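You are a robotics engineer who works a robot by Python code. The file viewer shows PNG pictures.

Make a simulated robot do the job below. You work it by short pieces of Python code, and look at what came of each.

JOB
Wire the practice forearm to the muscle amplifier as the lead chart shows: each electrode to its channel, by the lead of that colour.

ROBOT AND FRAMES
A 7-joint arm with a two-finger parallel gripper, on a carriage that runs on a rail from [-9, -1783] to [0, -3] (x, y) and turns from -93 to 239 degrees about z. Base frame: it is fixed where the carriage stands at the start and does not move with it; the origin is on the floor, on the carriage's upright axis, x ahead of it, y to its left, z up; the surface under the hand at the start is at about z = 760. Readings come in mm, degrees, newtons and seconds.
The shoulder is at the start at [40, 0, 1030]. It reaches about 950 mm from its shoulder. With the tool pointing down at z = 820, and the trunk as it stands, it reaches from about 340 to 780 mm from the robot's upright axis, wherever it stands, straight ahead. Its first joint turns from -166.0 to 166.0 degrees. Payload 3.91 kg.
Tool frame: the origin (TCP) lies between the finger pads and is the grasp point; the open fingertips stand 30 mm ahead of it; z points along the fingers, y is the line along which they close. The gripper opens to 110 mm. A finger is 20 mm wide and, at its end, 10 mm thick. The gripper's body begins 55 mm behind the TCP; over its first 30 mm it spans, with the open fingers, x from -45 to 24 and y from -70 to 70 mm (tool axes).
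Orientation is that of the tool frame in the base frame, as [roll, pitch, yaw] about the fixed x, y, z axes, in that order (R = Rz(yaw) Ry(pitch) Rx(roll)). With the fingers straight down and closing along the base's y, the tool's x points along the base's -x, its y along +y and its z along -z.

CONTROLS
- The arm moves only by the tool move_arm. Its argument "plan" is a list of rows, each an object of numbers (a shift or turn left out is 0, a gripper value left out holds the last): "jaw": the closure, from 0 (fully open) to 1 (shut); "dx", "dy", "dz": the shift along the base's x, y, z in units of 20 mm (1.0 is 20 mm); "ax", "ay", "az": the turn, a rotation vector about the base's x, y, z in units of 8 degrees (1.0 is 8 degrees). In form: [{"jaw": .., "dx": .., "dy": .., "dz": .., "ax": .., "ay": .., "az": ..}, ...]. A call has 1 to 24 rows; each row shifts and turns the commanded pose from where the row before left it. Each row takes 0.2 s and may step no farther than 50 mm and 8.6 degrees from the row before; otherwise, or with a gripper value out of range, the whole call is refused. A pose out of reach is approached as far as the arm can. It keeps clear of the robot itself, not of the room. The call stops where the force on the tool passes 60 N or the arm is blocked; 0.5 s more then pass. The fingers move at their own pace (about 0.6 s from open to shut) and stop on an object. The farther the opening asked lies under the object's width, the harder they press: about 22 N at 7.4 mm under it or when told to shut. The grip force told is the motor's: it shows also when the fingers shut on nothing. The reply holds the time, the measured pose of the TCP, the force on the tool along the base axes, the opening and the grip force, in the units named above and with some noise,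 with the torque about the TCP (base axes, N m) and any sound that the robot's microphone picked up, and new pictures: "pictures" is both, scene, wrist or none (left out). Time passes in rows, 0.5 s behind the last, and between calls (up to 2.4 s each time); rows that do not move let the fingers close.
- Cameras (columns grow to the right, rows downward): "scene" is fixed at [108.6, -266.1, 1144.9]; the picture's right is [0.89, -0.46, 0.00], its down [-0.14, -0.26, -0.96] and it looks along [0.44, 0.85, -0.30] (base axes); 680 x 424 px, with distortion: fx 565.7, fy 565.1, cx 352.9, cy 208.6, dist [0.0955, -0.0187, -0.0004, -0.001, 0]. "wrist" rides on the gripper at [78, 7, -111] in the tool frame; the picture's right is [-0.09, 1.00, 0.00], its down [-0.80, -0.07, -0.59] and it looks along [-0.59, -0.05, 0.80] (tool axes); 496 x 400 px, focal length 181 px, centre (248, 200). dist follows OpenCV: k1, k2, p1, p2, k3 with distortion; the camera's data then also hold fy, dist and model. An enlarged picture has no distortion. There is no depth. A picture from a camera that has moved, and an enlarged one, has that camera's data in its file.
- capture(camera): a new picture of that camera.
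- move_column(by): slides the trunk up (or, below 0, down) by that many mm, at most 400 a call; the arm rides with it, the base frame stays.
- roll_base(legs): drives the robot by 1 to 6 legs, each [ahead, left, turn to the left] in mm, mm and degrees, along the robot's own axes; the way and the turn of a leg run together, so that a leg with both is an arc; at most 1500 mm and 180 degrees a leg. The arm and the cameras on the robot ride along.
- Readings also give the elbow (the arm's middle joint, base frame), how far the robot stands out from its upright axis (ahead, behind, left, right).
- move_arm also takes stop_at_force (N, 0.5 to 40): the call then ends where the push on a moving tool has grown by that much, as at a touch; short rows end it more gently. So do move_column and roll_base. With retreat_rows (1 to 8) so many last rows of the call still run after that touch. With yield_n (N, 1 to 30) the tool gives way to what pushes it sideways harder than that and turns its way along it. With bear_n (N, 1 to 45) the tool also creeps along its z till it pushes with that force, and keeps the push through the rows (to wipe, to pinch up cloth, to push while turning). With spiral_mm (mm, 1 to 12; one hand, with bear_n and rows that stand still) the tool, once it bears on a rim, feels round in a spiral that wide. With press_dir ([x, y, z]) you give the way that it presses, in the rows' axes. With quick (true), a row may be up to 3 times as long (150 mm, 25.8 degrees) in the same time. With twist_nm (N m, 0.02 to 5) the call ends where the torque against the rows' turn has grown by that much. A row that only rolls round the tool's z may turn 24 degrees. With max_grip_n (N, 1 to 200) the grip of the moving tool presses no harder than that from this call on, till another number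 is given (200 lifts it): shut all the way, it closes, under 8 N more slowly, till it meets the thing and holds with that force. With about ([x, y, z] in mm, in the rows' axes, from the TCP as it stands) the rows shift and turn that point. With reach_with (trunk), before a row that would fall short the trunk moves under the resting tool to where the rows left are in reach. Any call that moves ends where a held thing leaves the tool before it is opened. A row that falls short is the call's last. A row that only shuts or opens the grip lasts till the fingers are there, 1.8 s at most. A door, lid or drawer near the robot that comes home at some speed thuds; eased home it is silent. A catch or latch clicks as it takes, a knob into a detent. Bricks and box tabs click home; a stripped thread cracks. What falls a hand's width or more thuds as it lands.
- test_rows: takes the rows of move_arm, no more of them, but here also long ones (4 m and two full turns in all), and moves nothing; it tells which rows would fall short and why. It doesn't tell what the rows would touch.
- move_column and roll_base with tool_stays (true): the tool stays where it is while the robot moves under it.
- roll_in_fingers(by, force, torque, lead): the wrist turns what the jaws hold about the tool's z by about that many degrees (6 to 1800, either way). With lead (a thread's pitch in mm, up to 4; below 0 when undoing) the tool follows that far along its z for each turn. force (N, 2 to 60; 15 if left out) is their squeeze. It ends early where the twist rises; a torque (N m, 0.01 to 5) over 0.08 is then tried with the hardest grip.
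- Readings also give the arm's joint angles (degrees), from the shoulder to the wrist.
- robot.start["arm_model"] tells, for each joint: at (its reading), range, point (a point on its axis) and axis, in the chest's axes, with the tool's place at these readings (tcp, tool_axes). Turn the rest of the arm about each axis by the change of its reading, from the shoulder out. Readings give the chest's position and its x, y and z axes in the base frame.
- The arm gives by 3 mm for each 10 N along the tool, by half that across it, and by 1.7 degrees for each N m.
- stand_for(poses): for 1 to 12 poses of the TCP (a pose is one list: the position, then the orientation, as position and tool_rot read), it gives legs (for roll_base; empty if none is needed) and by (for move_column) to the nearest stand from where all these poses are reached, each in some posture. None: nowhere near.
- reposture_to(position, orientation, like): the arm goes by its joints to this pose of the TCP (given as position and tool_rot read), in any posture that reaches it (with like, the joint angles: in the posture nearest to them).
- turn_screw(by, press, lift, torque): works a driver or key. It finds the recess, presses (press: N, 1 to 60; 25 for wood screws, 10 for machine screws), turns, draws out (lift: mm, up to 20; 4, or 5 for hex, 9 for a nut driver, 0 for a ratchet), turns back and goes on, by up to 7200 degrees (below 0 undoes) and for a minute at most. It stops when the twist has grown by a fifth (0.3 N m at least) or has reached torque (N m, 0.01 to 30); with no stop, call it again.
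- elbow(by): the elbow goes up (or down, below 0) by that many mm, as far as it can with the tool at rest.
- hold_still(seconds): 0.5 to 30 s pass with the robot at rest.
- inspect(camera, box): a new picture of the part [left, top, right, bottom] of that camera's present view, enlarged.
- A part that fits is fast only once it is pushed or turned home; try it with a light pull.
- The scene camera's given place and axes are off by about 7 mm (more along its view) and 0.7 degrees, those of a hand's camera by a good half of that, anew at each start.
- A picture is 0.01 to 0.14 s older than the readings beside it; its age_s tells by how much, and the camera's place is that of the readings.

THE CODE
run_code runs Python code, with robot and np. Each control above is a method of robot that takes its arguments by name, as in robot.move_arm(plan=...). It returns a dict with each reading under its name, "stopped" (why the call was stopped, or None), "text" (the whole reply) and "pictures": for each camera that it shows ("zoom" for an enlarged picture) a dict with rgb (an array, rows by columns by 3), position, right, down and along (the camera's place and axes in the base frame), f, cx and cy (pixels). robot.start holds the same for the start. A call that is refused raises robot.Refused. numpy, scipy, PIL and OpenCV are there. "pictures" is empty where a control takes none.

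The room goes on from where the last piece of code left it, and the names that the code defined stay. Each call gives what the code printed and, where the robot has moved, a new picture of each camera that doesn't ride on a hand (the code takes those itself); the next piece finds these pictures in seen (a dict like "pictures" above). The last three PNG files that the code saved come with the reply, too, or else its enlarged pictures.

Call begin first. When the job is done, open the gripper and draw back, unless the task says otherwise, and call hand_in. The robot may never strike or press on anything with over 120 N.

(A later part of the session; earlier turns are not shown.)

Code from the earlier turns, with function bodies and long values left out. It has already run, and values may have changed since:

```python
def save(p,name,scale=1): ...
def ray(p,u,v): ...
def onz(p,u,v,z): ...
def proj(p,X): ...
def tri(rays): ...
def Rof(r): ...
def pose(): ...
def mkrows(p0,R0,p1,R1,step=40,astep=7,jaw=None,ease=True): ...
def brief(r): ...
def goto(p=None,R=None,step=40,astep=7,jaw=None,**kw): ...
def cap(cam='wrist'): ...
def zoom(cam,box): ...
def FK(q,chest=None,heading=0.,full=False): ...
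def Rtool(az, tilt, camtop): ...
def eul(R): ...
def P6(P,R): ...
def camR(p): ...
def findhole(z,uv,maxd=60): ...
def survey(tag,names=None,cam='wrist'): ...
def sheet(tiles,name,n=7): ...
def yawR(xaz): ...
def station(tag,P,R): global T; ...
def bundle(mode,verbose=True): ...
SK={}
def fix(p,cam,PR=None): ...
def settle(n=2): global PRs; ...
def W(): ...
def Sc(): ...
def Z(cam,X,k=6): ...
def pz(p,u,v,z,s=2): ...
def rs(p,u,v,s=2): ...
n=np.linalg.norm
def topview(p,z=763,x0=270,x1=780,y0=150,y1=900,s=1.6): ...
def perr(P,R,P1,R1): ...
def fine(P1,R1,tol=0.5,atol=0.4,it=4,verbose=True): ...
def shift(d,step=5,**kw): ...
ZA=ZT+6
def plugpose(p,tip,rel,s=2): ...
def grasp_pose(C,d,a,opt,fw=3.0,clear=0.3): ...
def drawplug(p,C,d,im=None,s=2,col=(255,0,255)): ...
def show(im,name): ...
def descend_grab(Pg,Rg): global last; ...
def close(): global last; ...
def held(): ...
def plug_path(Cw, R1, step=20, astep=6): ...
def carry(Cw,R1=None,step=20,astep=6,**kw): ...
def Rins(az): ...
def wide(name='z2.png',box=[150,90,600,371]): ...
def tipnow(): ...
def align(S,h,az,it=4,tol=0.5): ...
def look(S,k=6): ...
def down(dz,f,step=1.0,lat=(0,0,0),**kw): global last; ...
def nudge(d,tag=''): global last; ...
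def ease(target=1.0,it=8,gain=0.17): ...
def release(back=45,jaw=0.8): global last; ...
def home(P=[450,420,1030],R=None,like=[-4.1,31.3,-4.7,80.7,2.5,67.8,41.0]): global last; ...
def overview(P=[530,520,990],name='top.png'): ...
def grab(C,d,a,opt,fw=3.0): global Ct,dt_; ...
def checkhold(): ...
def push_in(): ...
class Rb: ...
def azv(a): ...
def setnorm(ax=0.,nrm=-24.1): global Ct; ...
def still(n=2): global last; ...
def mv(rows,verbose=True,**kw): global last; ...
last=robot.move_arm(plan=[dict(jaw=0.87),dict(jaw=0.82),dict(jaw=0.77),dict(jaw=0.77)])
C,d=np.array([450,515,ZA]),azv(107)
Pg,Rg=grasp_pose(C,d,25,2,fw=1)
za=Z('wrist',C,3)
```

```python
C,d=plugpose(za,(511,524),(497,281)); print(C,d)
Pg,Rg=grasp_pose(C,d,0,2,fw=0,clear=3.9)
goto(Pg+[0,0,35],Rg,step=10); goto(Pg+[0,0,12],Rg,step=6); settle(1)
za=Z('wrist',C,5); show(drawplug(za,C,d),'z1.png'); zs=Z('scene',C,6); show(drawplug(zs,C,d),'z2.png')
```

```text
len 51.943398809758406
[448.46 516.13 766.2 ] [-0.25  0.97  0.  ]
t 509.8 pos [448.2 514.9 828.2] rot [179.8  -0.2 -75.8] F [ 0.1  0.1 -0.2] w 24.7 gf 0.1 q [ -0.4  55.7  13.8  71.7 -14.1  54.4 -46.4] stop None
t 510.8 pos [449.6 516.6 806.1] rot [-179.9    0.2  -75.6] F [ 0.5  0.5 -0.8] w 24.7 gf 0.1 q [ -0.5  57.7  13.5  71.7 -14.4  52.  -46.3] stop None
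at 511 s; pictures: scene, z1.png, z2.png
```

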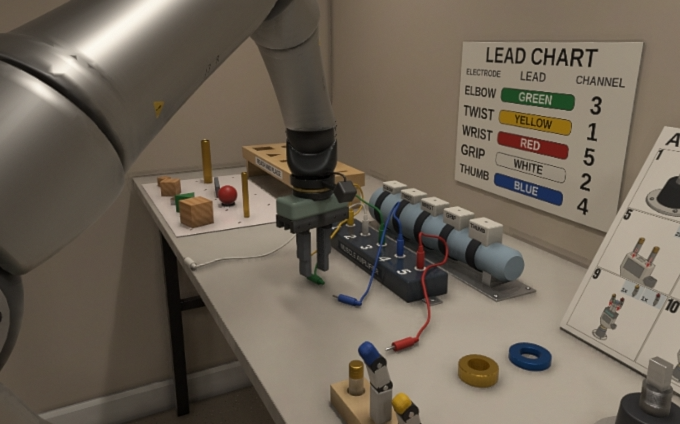

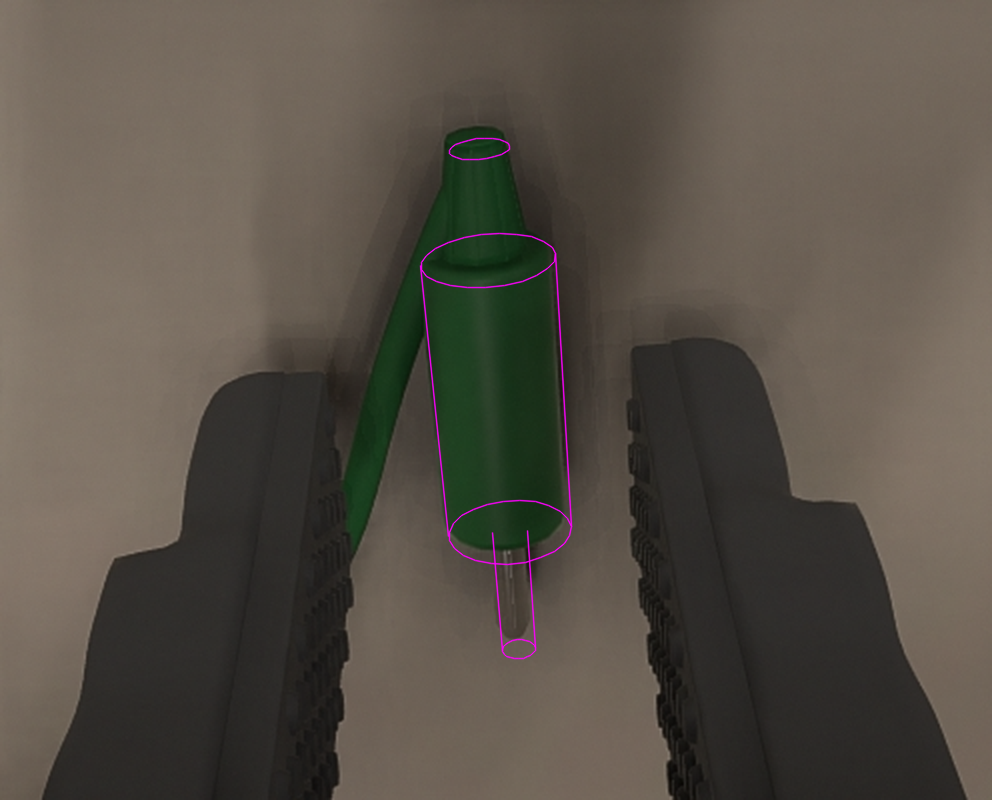

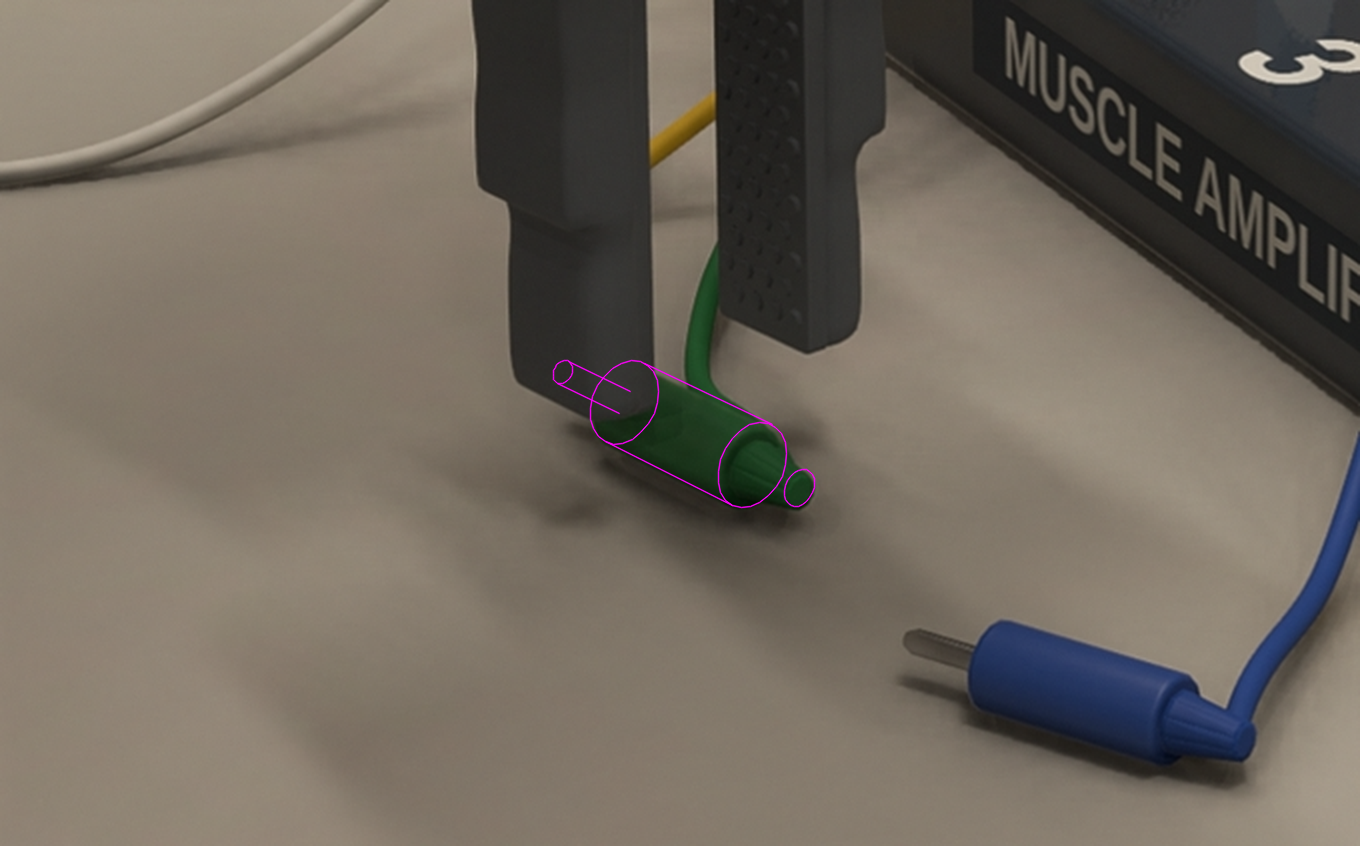

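```python
C=C-1.2*d
Pg,Rg=grasp_pose(C,d,0,2,fw=4,clear=4.0)
goto(Pg+[0,0,3],Rg,step=3,stop_at_force=3); P,R=settle(1); print(P-Pg)
goto(Pg,Rg,step=1,stop_at_force=3); P,R=settle(1); print(P-Pg,last['mean force'])
close(); P,R=settle(1)
Ct=R.T@(C-P); Ct[1]=0; dt_=R.T@d; dt_[1]=0; dt_/=n(dt_); print(Ct,dt_)
shift([0,0,12],step=3); za,zs=checkhold()
```

```text
t 512.6 pos [446.9 519.4 796.8] rot [-179.7    0.3  -75. ] F [-0.7 -0.9  0.2] w 24.7 gf 0.1 q [ -0.8  58.6  13.4  71.4 -14.6  51.2 -46.5] stop None
[-0.86  0.56  2.7 ]
t 513.9 pos [449.5 518.7 794.6] rot [179.9  -0.1 -75.6] F [-0.3  0.2 -0.2] w 24.7 gf 0.1 q [ -0.9  59.2  13.3  70.6 -14.5  51.9 -46.2] stop None
[ 1.64 -0.14  0.6 ] [-0.07, 0.17, -0.07]
t 516.2 pos [448.6 518.6 795.9] rot [179.9  -0.1 -75.7] F [ 0.4 -0.2 -0.6] w 11.1 gf 21.6 q [ -0.9  59.2  13.3  70.7 -14.5  51.8 -46.2] stop None
[ 3.51  0.   29.71] [-1.  0. -0.]
t 517.8 pos [449.1 518.3 806.1] rot [179.9  -0.1 -75.7] F [-0.6 -0.2 -0.2] w 11.0 gf 21.9 q [ -0.7  58.1  13.5  70.8 -14.3  52.9 -46.3] stop None
at 518 s; pictures: scene, z1.png, z2.png
```

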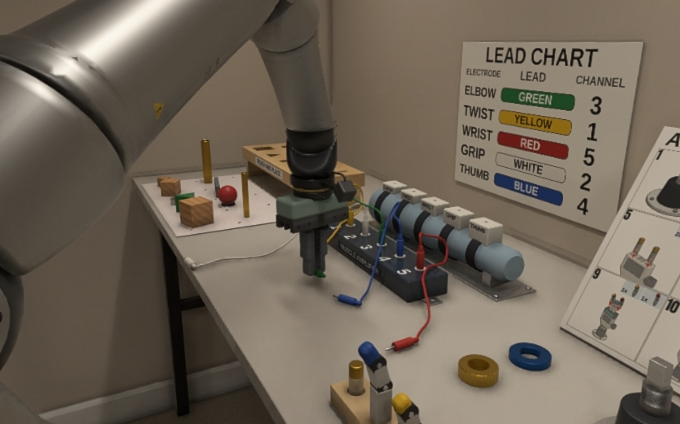

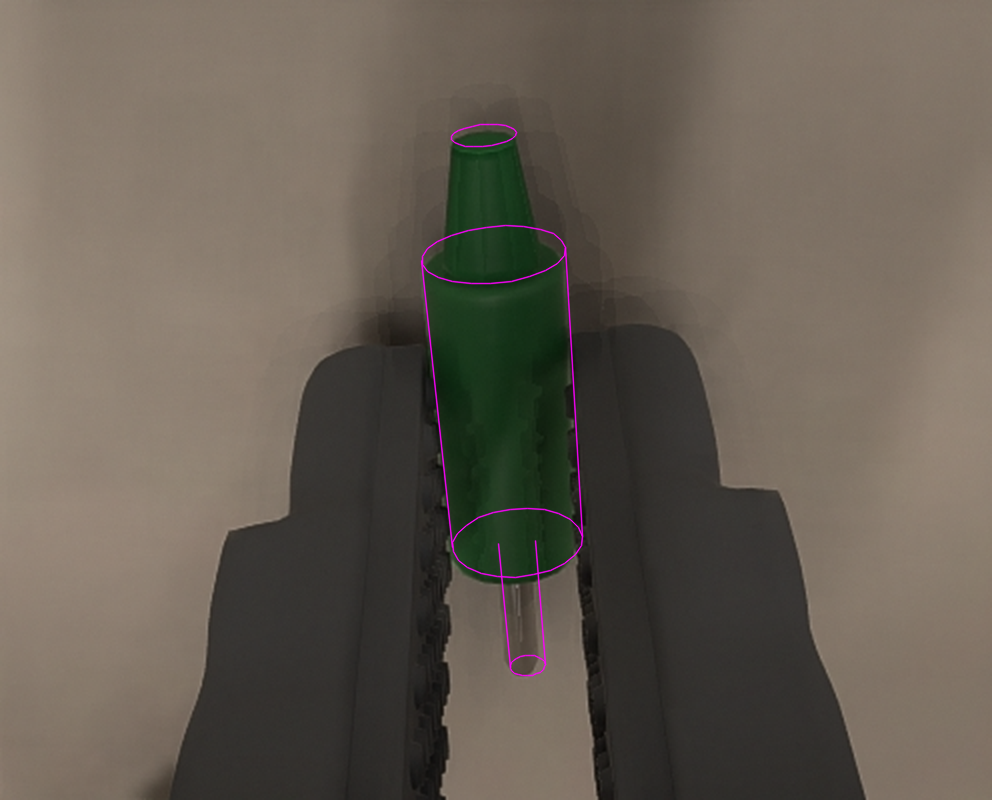

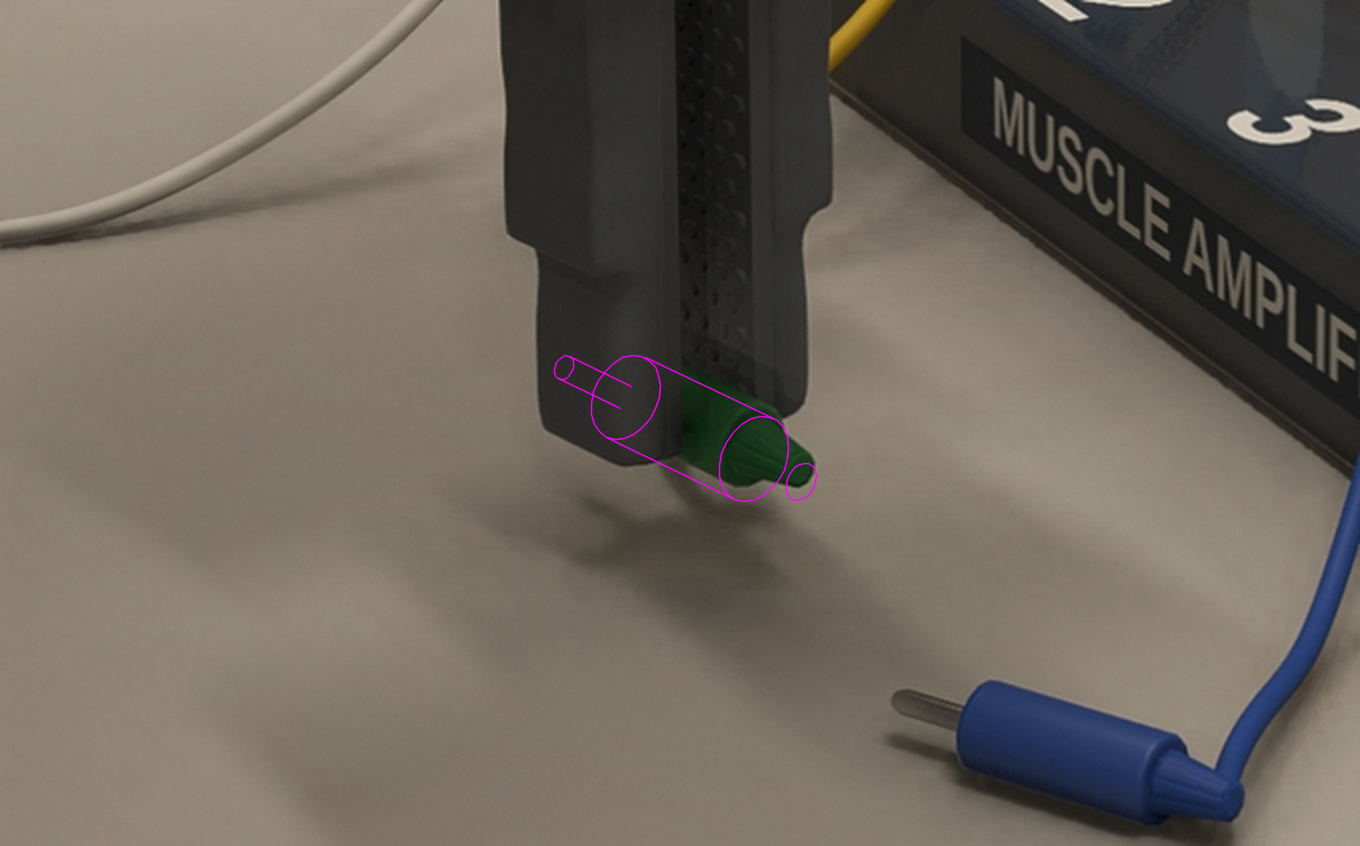

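```python
carry([400,490,785],Rtool(130,0,False),step=8,astep=4)
carry([345,430,775],Rtool(155,0,False),step=8,astep=4); settle(1); wide('z2.png',[170,160,530,385])
shift([0,0,-14],step=1,stop_at_force=2.0)
last=robot.move_arm(plan=[dict(jaw=0.87),dict(jaw=0.82),dict(jaw=0.77),dict(jaw=0.77)]); settle(2)
C,d=held(); C[2]=ZA; d[2]=0; d/=n(d)
shift([0,0,30],step=6); settle(2)
za=Z('wrist',C,3); show(drawplug(za,C,d),'z1.png')
```

```text
t 520.4 pos [396.1 492.7 814.7] rot [-179.9   -0.2  -50. ] F [ 0.5 -0.5 -0.4] w 11.0 gf 22.3 q [  1.8  51.   18.9  86.  -20.6  46.4 -63.8] stop None
t 523.0 pos [343.3 431.5 807.3] rot [179.7   0.1 -25. ] F [ 0.1 -0.1 -1.2] w 11.0 gf 22.0 q [  7.1  44.4  23.8 104.5 -27.8  37.4 -80.4] stop None
STOPPED stopped in row 13: the force on the tool changed by as much as was asked; the commanded pose now lies on the row's line, as far along as the tool got
t 526.7 pos [340.6 431.3 793.4] rot [179.7   0.  -25. ] F [ 0.5  0.1 -0.1] w 10.8 gf 22.1 q [  6.6  45.6  23.1 104.3 -28.5  36.2 -79.9] stop stopped in row 13: the force on the tool changed by as much as was asked; the commanded pose now lies on the row's line, as far along as the tool got
t 530.3 pos [343.3 431.8 823.7] rot [179.7   0.  -25. ] F [0.4 0.  0.1] w 24.8 gf 0.0 q [  7.9  42.5  24.9 104.4 -26.9  39.3 -81.2] stop None
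at 531 s; pictures: scene, z2.png, z1.png
```

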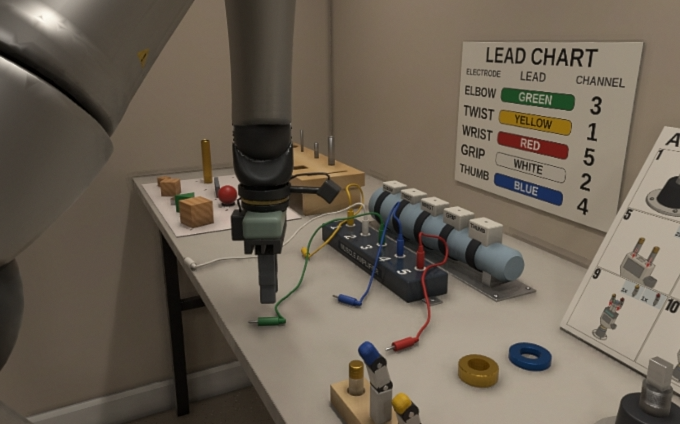

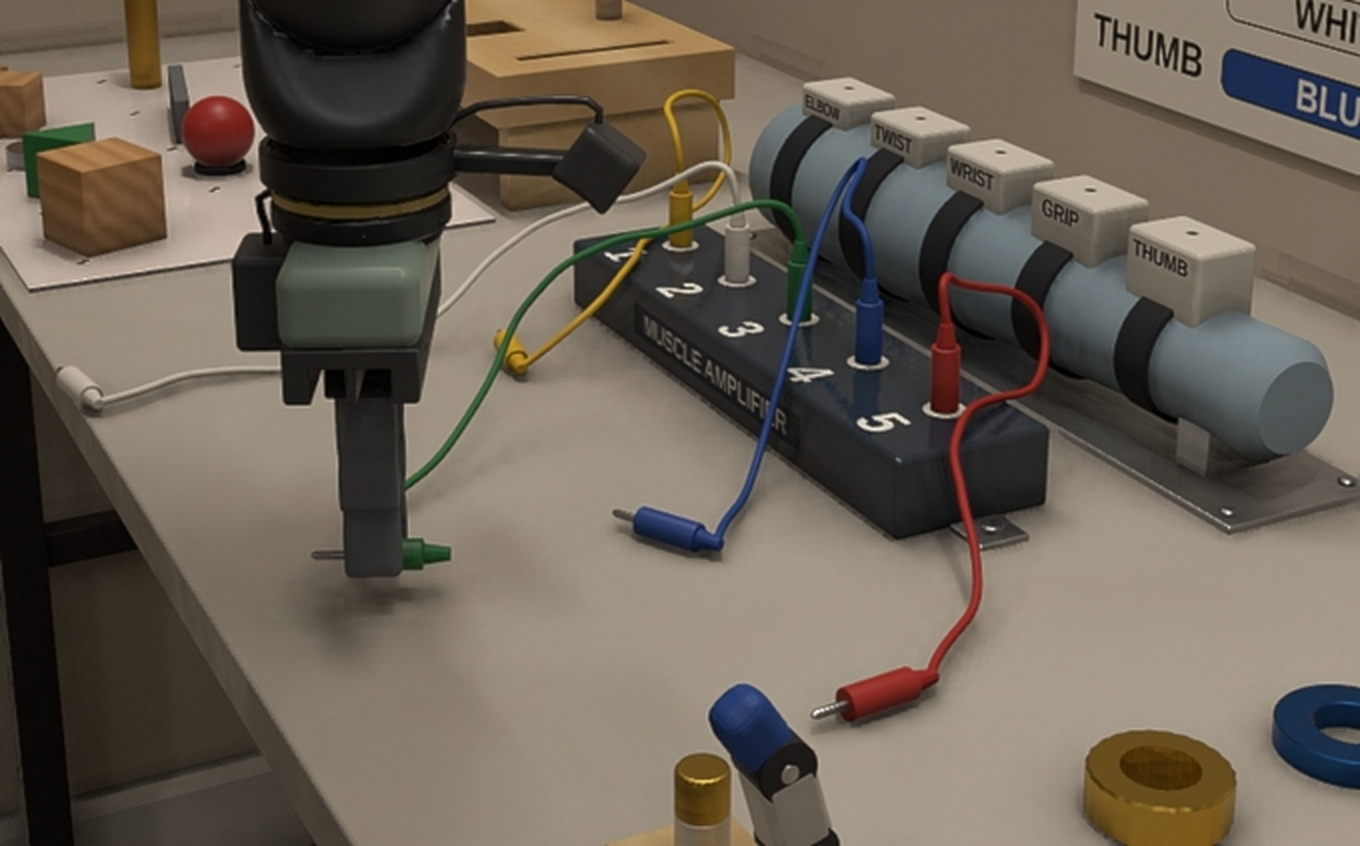

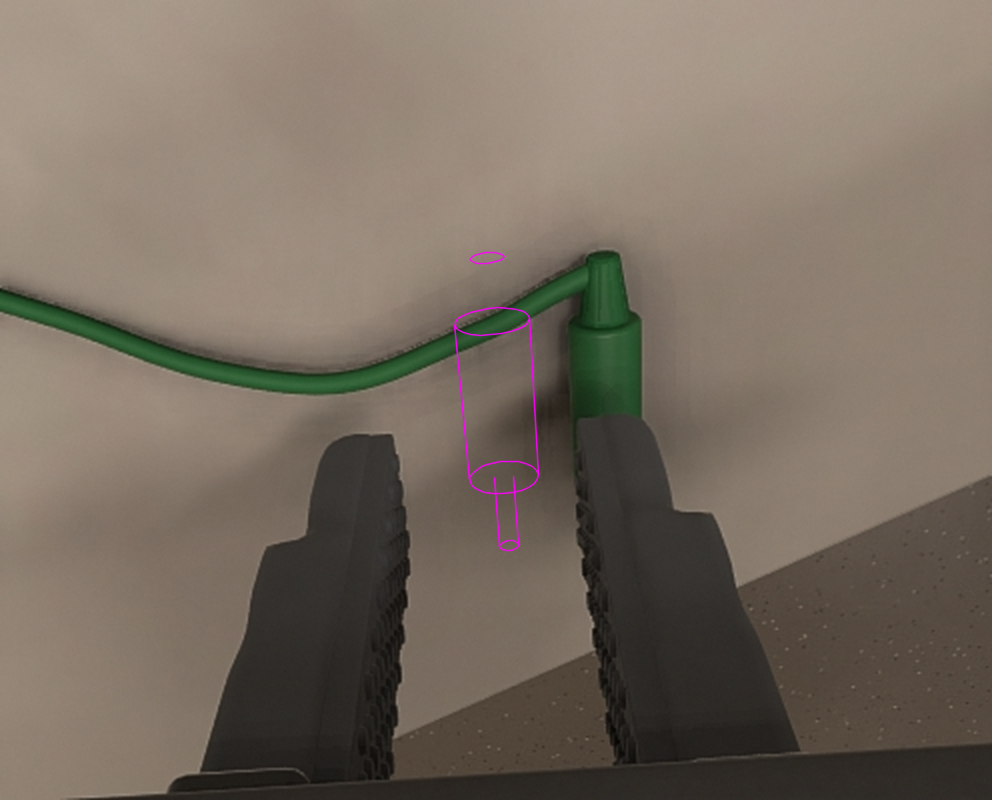

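```python
a_=pz(za,603,256,ZA); b_=pz(za,606,400,ZA); d=(b_-a_)/n(b_-a_); C=a_+24*d; print(C,d)
Pg,Rg=grasp_pose(C,d,21,2,fw=1.5)
goto(Pg+[0,0,30],Rg,step=10,astep=4,jaw=0.8); settle(1); print(last['elbow'])
za=Z('wrist',C,5); show(drawplug(za,C,d),'z1.png'); zs=Z('scene',C,6); show(drawplug(zs,C,d),'z2.png')
```

```text
[334.75 413.8  766.2 ] [-0.91  0.42  0.  ]
t 532.9 pos [343.6 410.  823.4] rot [180.   21.  -24.4] F [ 0.   0.1 -0.8] w 21.7 gf 0.1 q [  27.6   49.6   39.7  103.2  -14.1   43.9 -100.6] stop None
[322.3, 126.1, 1254.2]
at 533 s; pictures: scene, z1.png, z2.png
```

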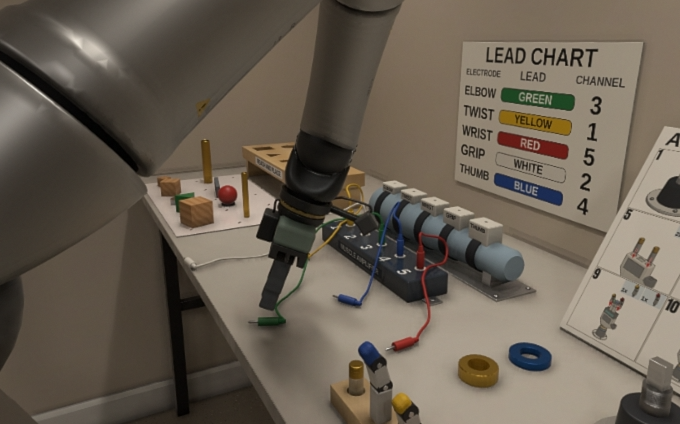

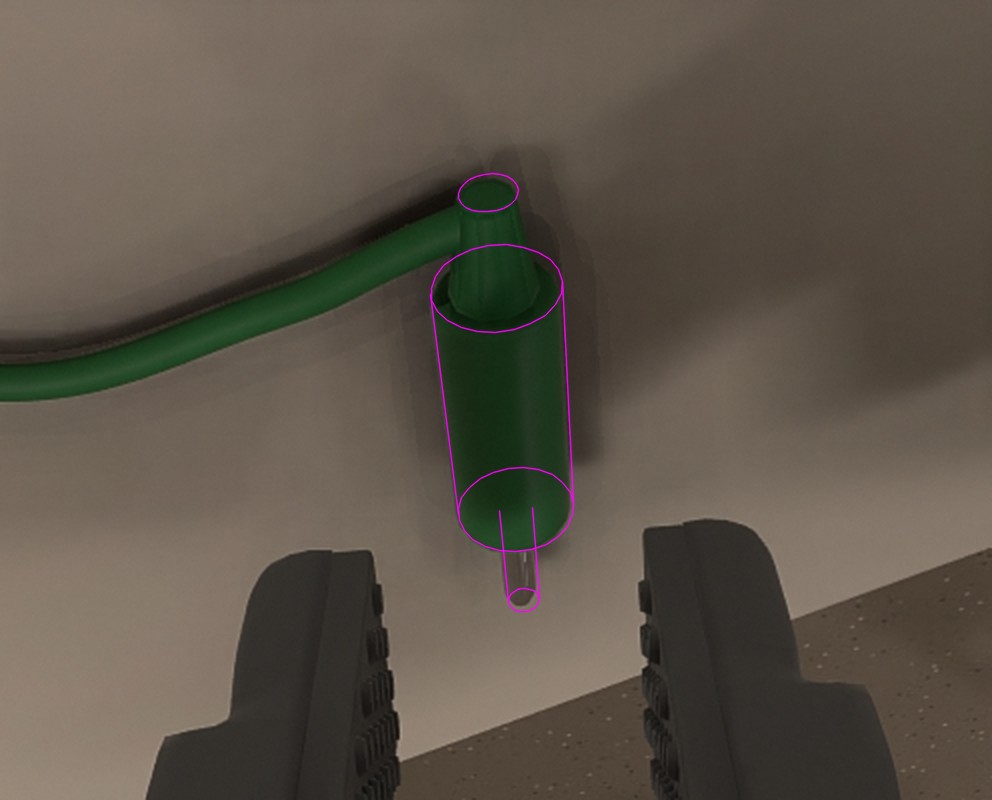

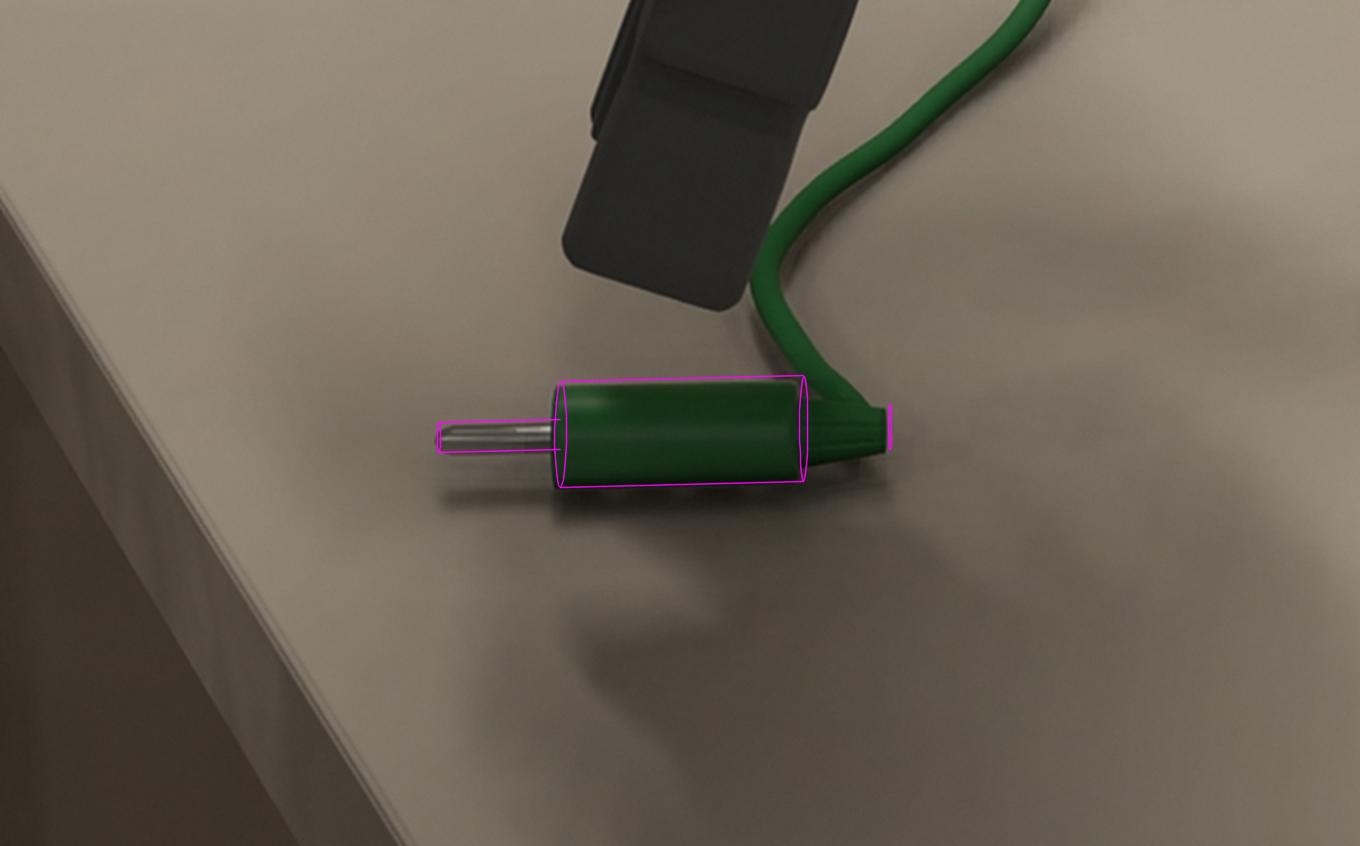

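```python
C=C+0.3*d
grab(C,d,21,2,fw=1.2)
shift([10,5,25],step=5); za,zs=checkhold()
```

```text
t 533.8 pos [341.6 409.5 822.4] rot [180.   21.  -24.5] F [0.  0.6 0.2] w 21.7 gf 0.0 q [  27.5   49.7   39.6  103.3  -14.1   43.7 -100.4] stop None
t 535.1 pos [342.3 410.1 798.3] rot [180.   21.  -24.5] F [ 0.5 -1.  -0.3] w 21.7 gf 0.1 q [  26.6   52.2   38.2  102.9  -15.3   41.6 -100.5] stop None
touch [ 2.04  2.04 -0.99] stopped in row 9: the force on the tool changed by as much as was asked; the commanded pose now lies on the row's line, as far along as the tool got
rest [ 1.94  2.04 -0.99] [-0.34, 0.03, 0.45] [0.13 0.05 0.51]
t 540.0 pos [345.1 412.  791.2] rot [179.9  20.9 -25.1] F [ 0.  -0.4  0.4] w 10.7 gf 20.9 q [  26.4   52.9   37.7  102.7  -15.5   41.  -100.3] stop None
plug in hand [-0.83  2.72 27.08]
[-0.93  0.    0.36]
t 542.1 pos [356.5 416.7 818.9] rot [179.9  20.9 -25.1] F [-0.6  0.  -0.3] w 10.7 gf 20.6 q [  27.    51.2   39.1  100.5  -14.4   44.9 -100.5] stop None
at 543 s; pictures: scene, z1.png, z2.png
```

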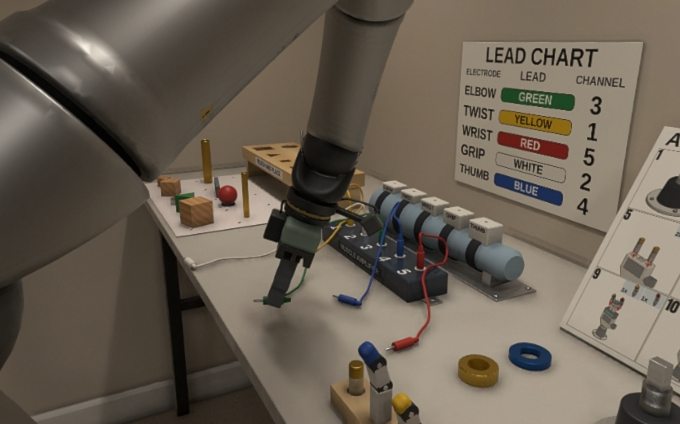

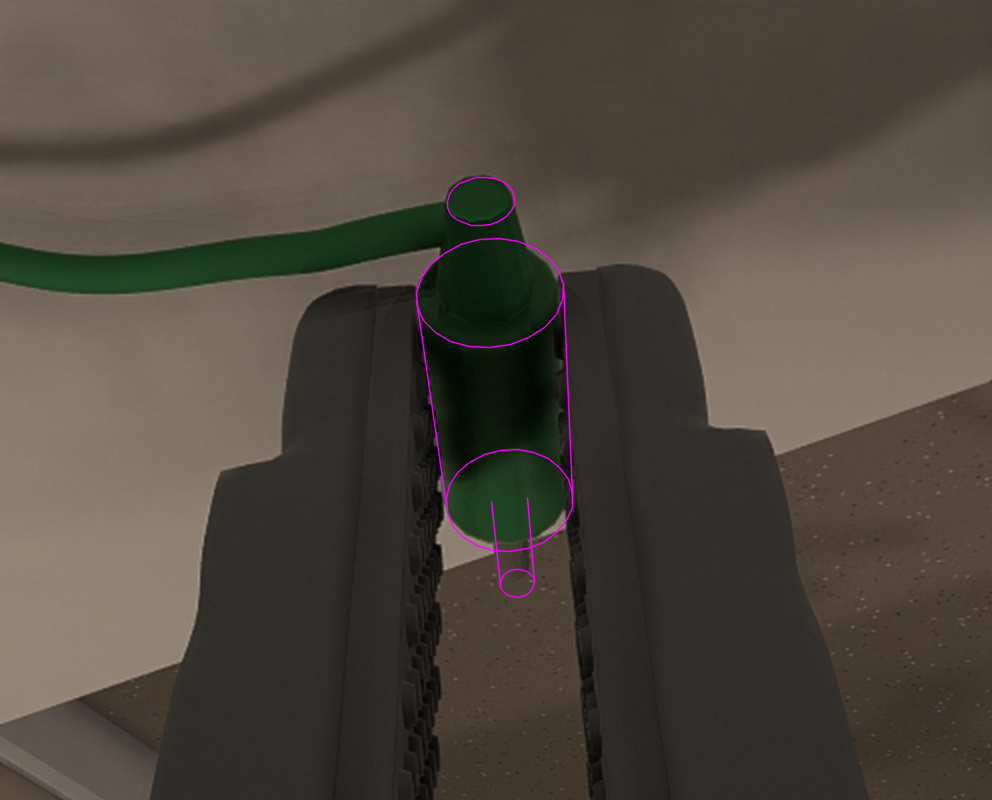

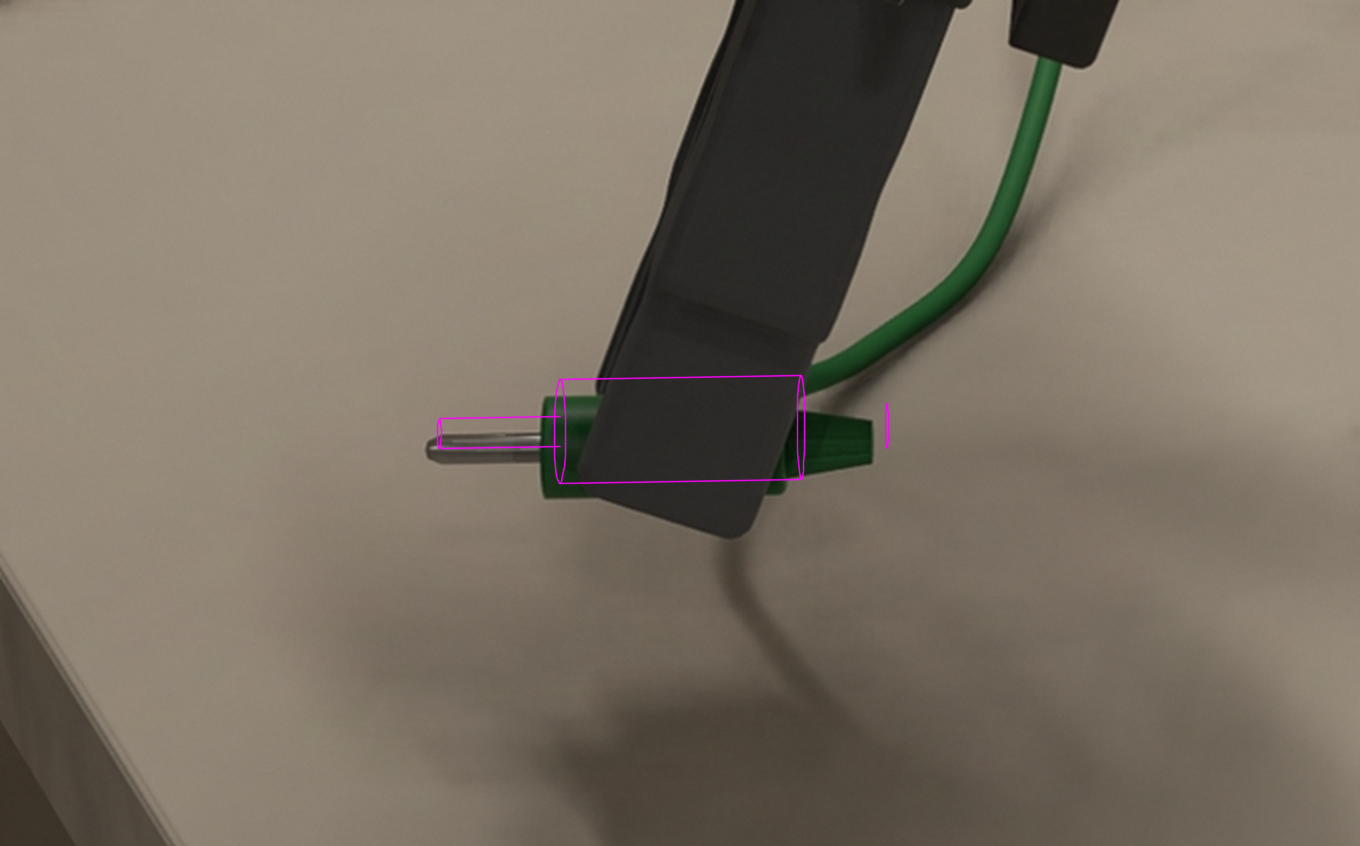

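```python
def refit(z,uv,along=-24.,s=2):
    # place the held plug so that a marked axis point lies on its picture ray; depth from the table-touch geometry
    global Ct
    P,R=z['PR']; o,dv=rs(z,*uv,s); o=R.T@(o-P); dv=R.T@dv
    a=np.arcsin(dt_[2]); up=np.array([np.sign(dt_[0])*np.sin(a),0,-np.cos(a)]); nr=-(30*np.cos(a)+10*np.sin(a))+6.2
    X=o+dv*(nr-o@up)/(dv@up); Cn=X-along*dt_; print('refit',Ct,'->',Cn,'axial',Cn@dt_); Ct=Cn
refit(za,(481,200))
carry([385,450,880],Rtool(-15,0,True),step=12); print(last['elbow'])
carry([470,520,960],Rtool(0,40,True),step=12); print(last['elbow']); settle(1); wide('z1.png')
carry([600,610,975],Rins(18),step=12); print(last['elbow']); settle(1); wide('z2.png'); w=W(); save(w,'wa.png',2)
```

```text
refit [-0.83  0.   27.08] -> [-0.97  0.02 27.55] axial 10.735092479179983
t 544.9 pos [383.6 447.4 906.9] rot [179.9   0.4 -14.7] F [-0.1  0.  -0.2] w 10.7 gf 20.8 q [ 15.1  40.2  33.6  94.8 -26.   53.4 -95.9] stop None
[260.8, 164.0, 1301.9]
t 547.7 pos [454.  519.6 980.1] rot [-179.7  -40.3    0. ] F [-0.7  0.  -0.8] w 10.7 gf 21.0 q [ -6.9  37.3  16.2  88.9 -62.6  50.5 -80.2] stop None
[191.0, 225.4, 1309.3]
t 551.8 pos [575.5 603.1 985.3] rot [179.8 -69.2  17.7] F [ 0.2  0.1 -0.4] w 10.7 gf 20.7 q [ -13.8   51.1    0.    74.8 -104.3   35.9  -57.3] stop None
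[211.0, 288.3, 1241.0]
at 552 s; pictures: scene, z1.png, z2.png, wa.png
```

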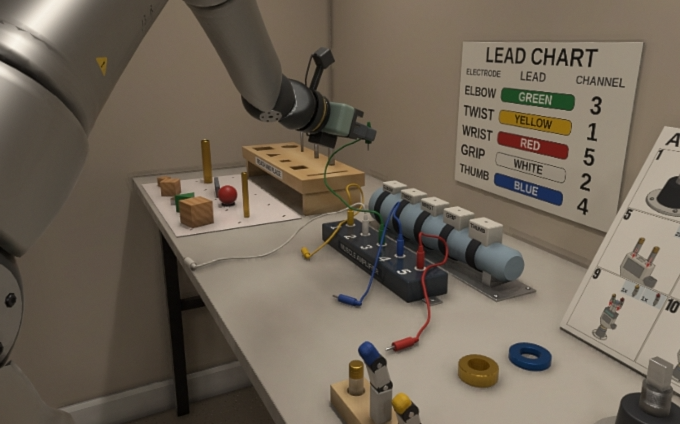

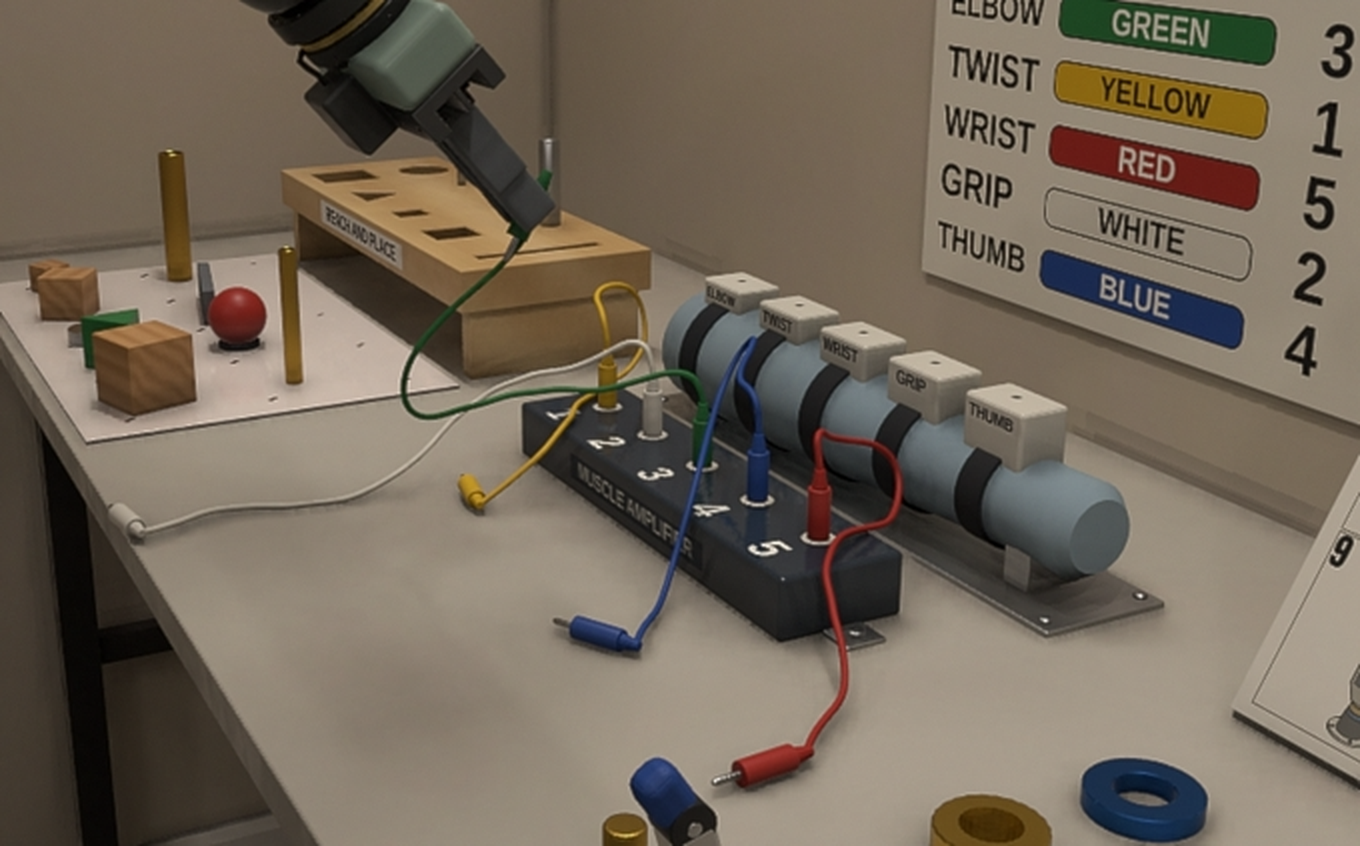

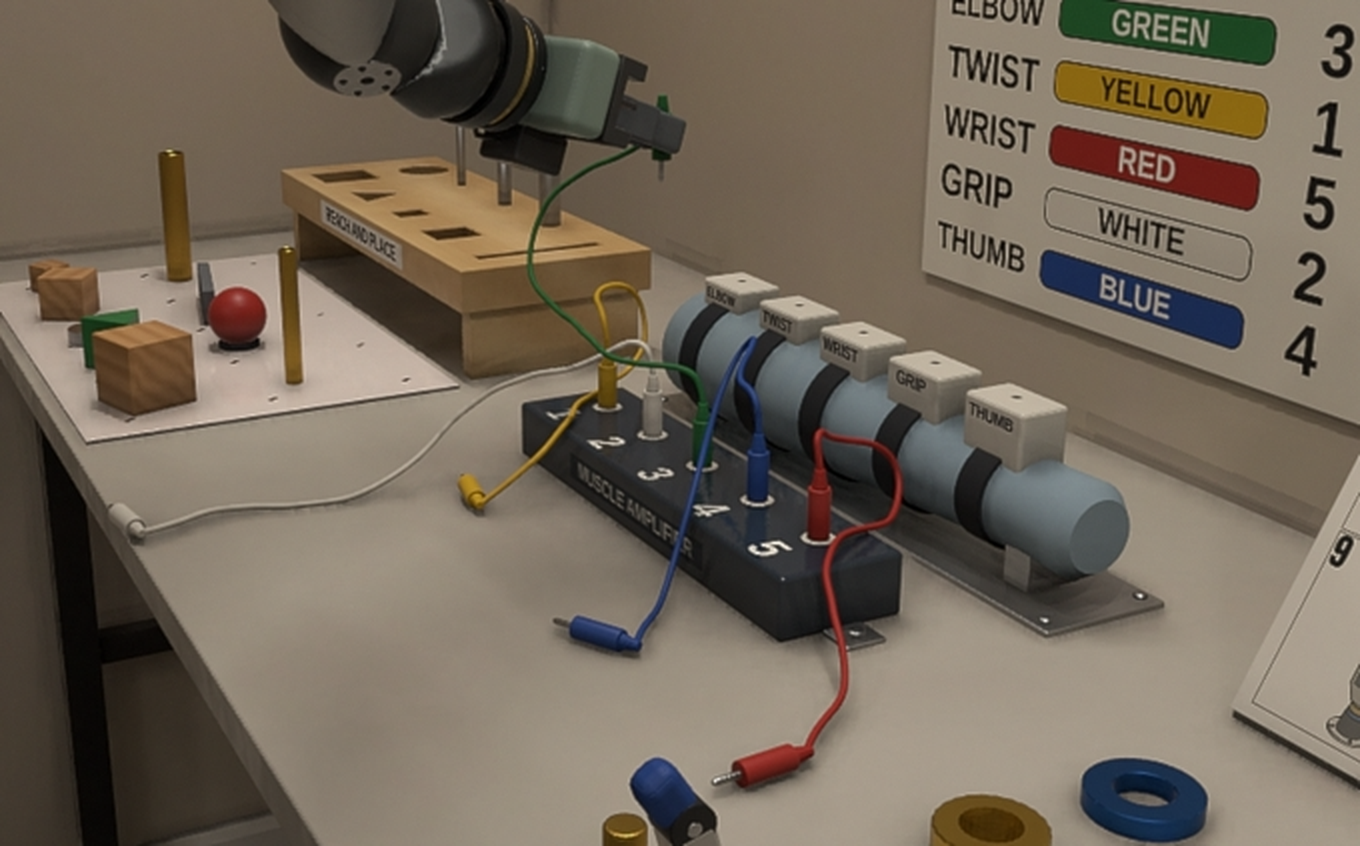

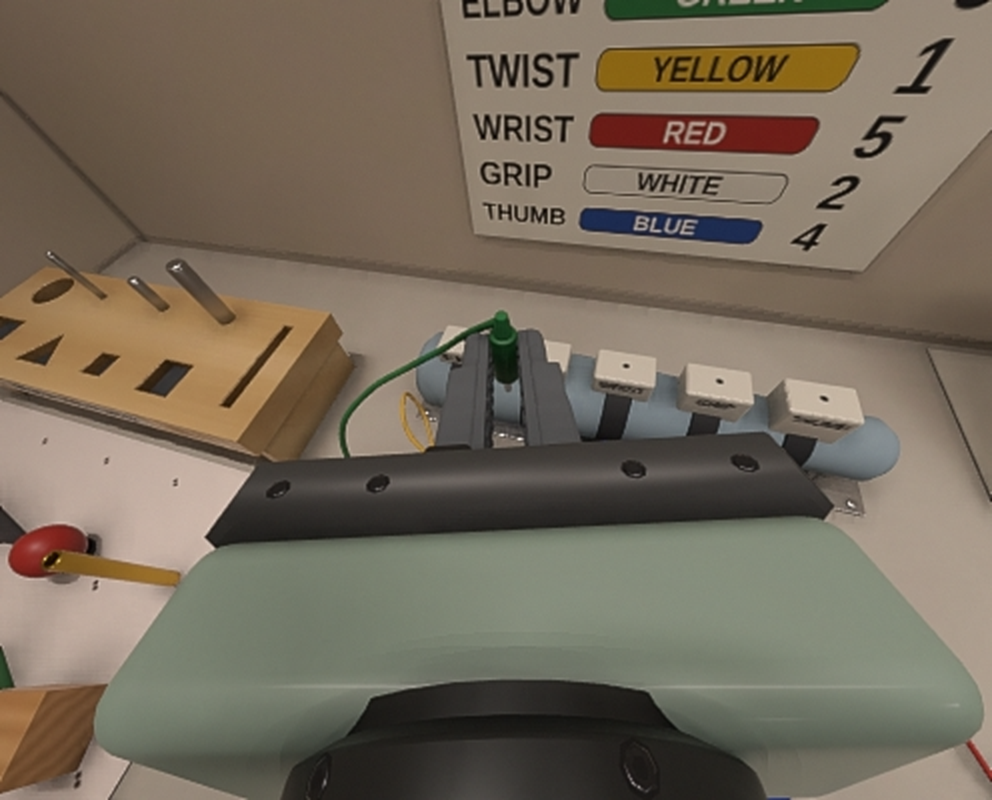

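```python
S=SK['ELBOW']
carry([715,570,985],Rins(22),step=12); print(last['elbow']); settle(1); wide('z1.png')
carry([704,676,950],Rins(33),step=10); print(last['elbow']); settle(1); wide('z2.png'); w=W(); save(w,'wa.png',2)
```

```text
t 555.0 pos [692.1 561.9 996. ] rot [179.6 -68.8  22.4] F [ 0.7  0.5 -0.7] w 10.8 gf 21.3 q [  -2.9   56.1   -1.    62.6 -105.6   20.6  -64.5] stop None
[272.9, 257.5, 1208.2]
t 558.3 pos [682.7 662.2 962.2] rot [-179.4  -69.1   32.4] F [-0.3 -0.1 -0.2] w 10.8 gf 20.4 q [ -3.7  71.    6.5  38.4 -87.6  15.4 -93.1] stop None
[290.3, 294.1, 1115.4]
at 559 s; pictures: scene, z1.png, z2.png, wa.png
```

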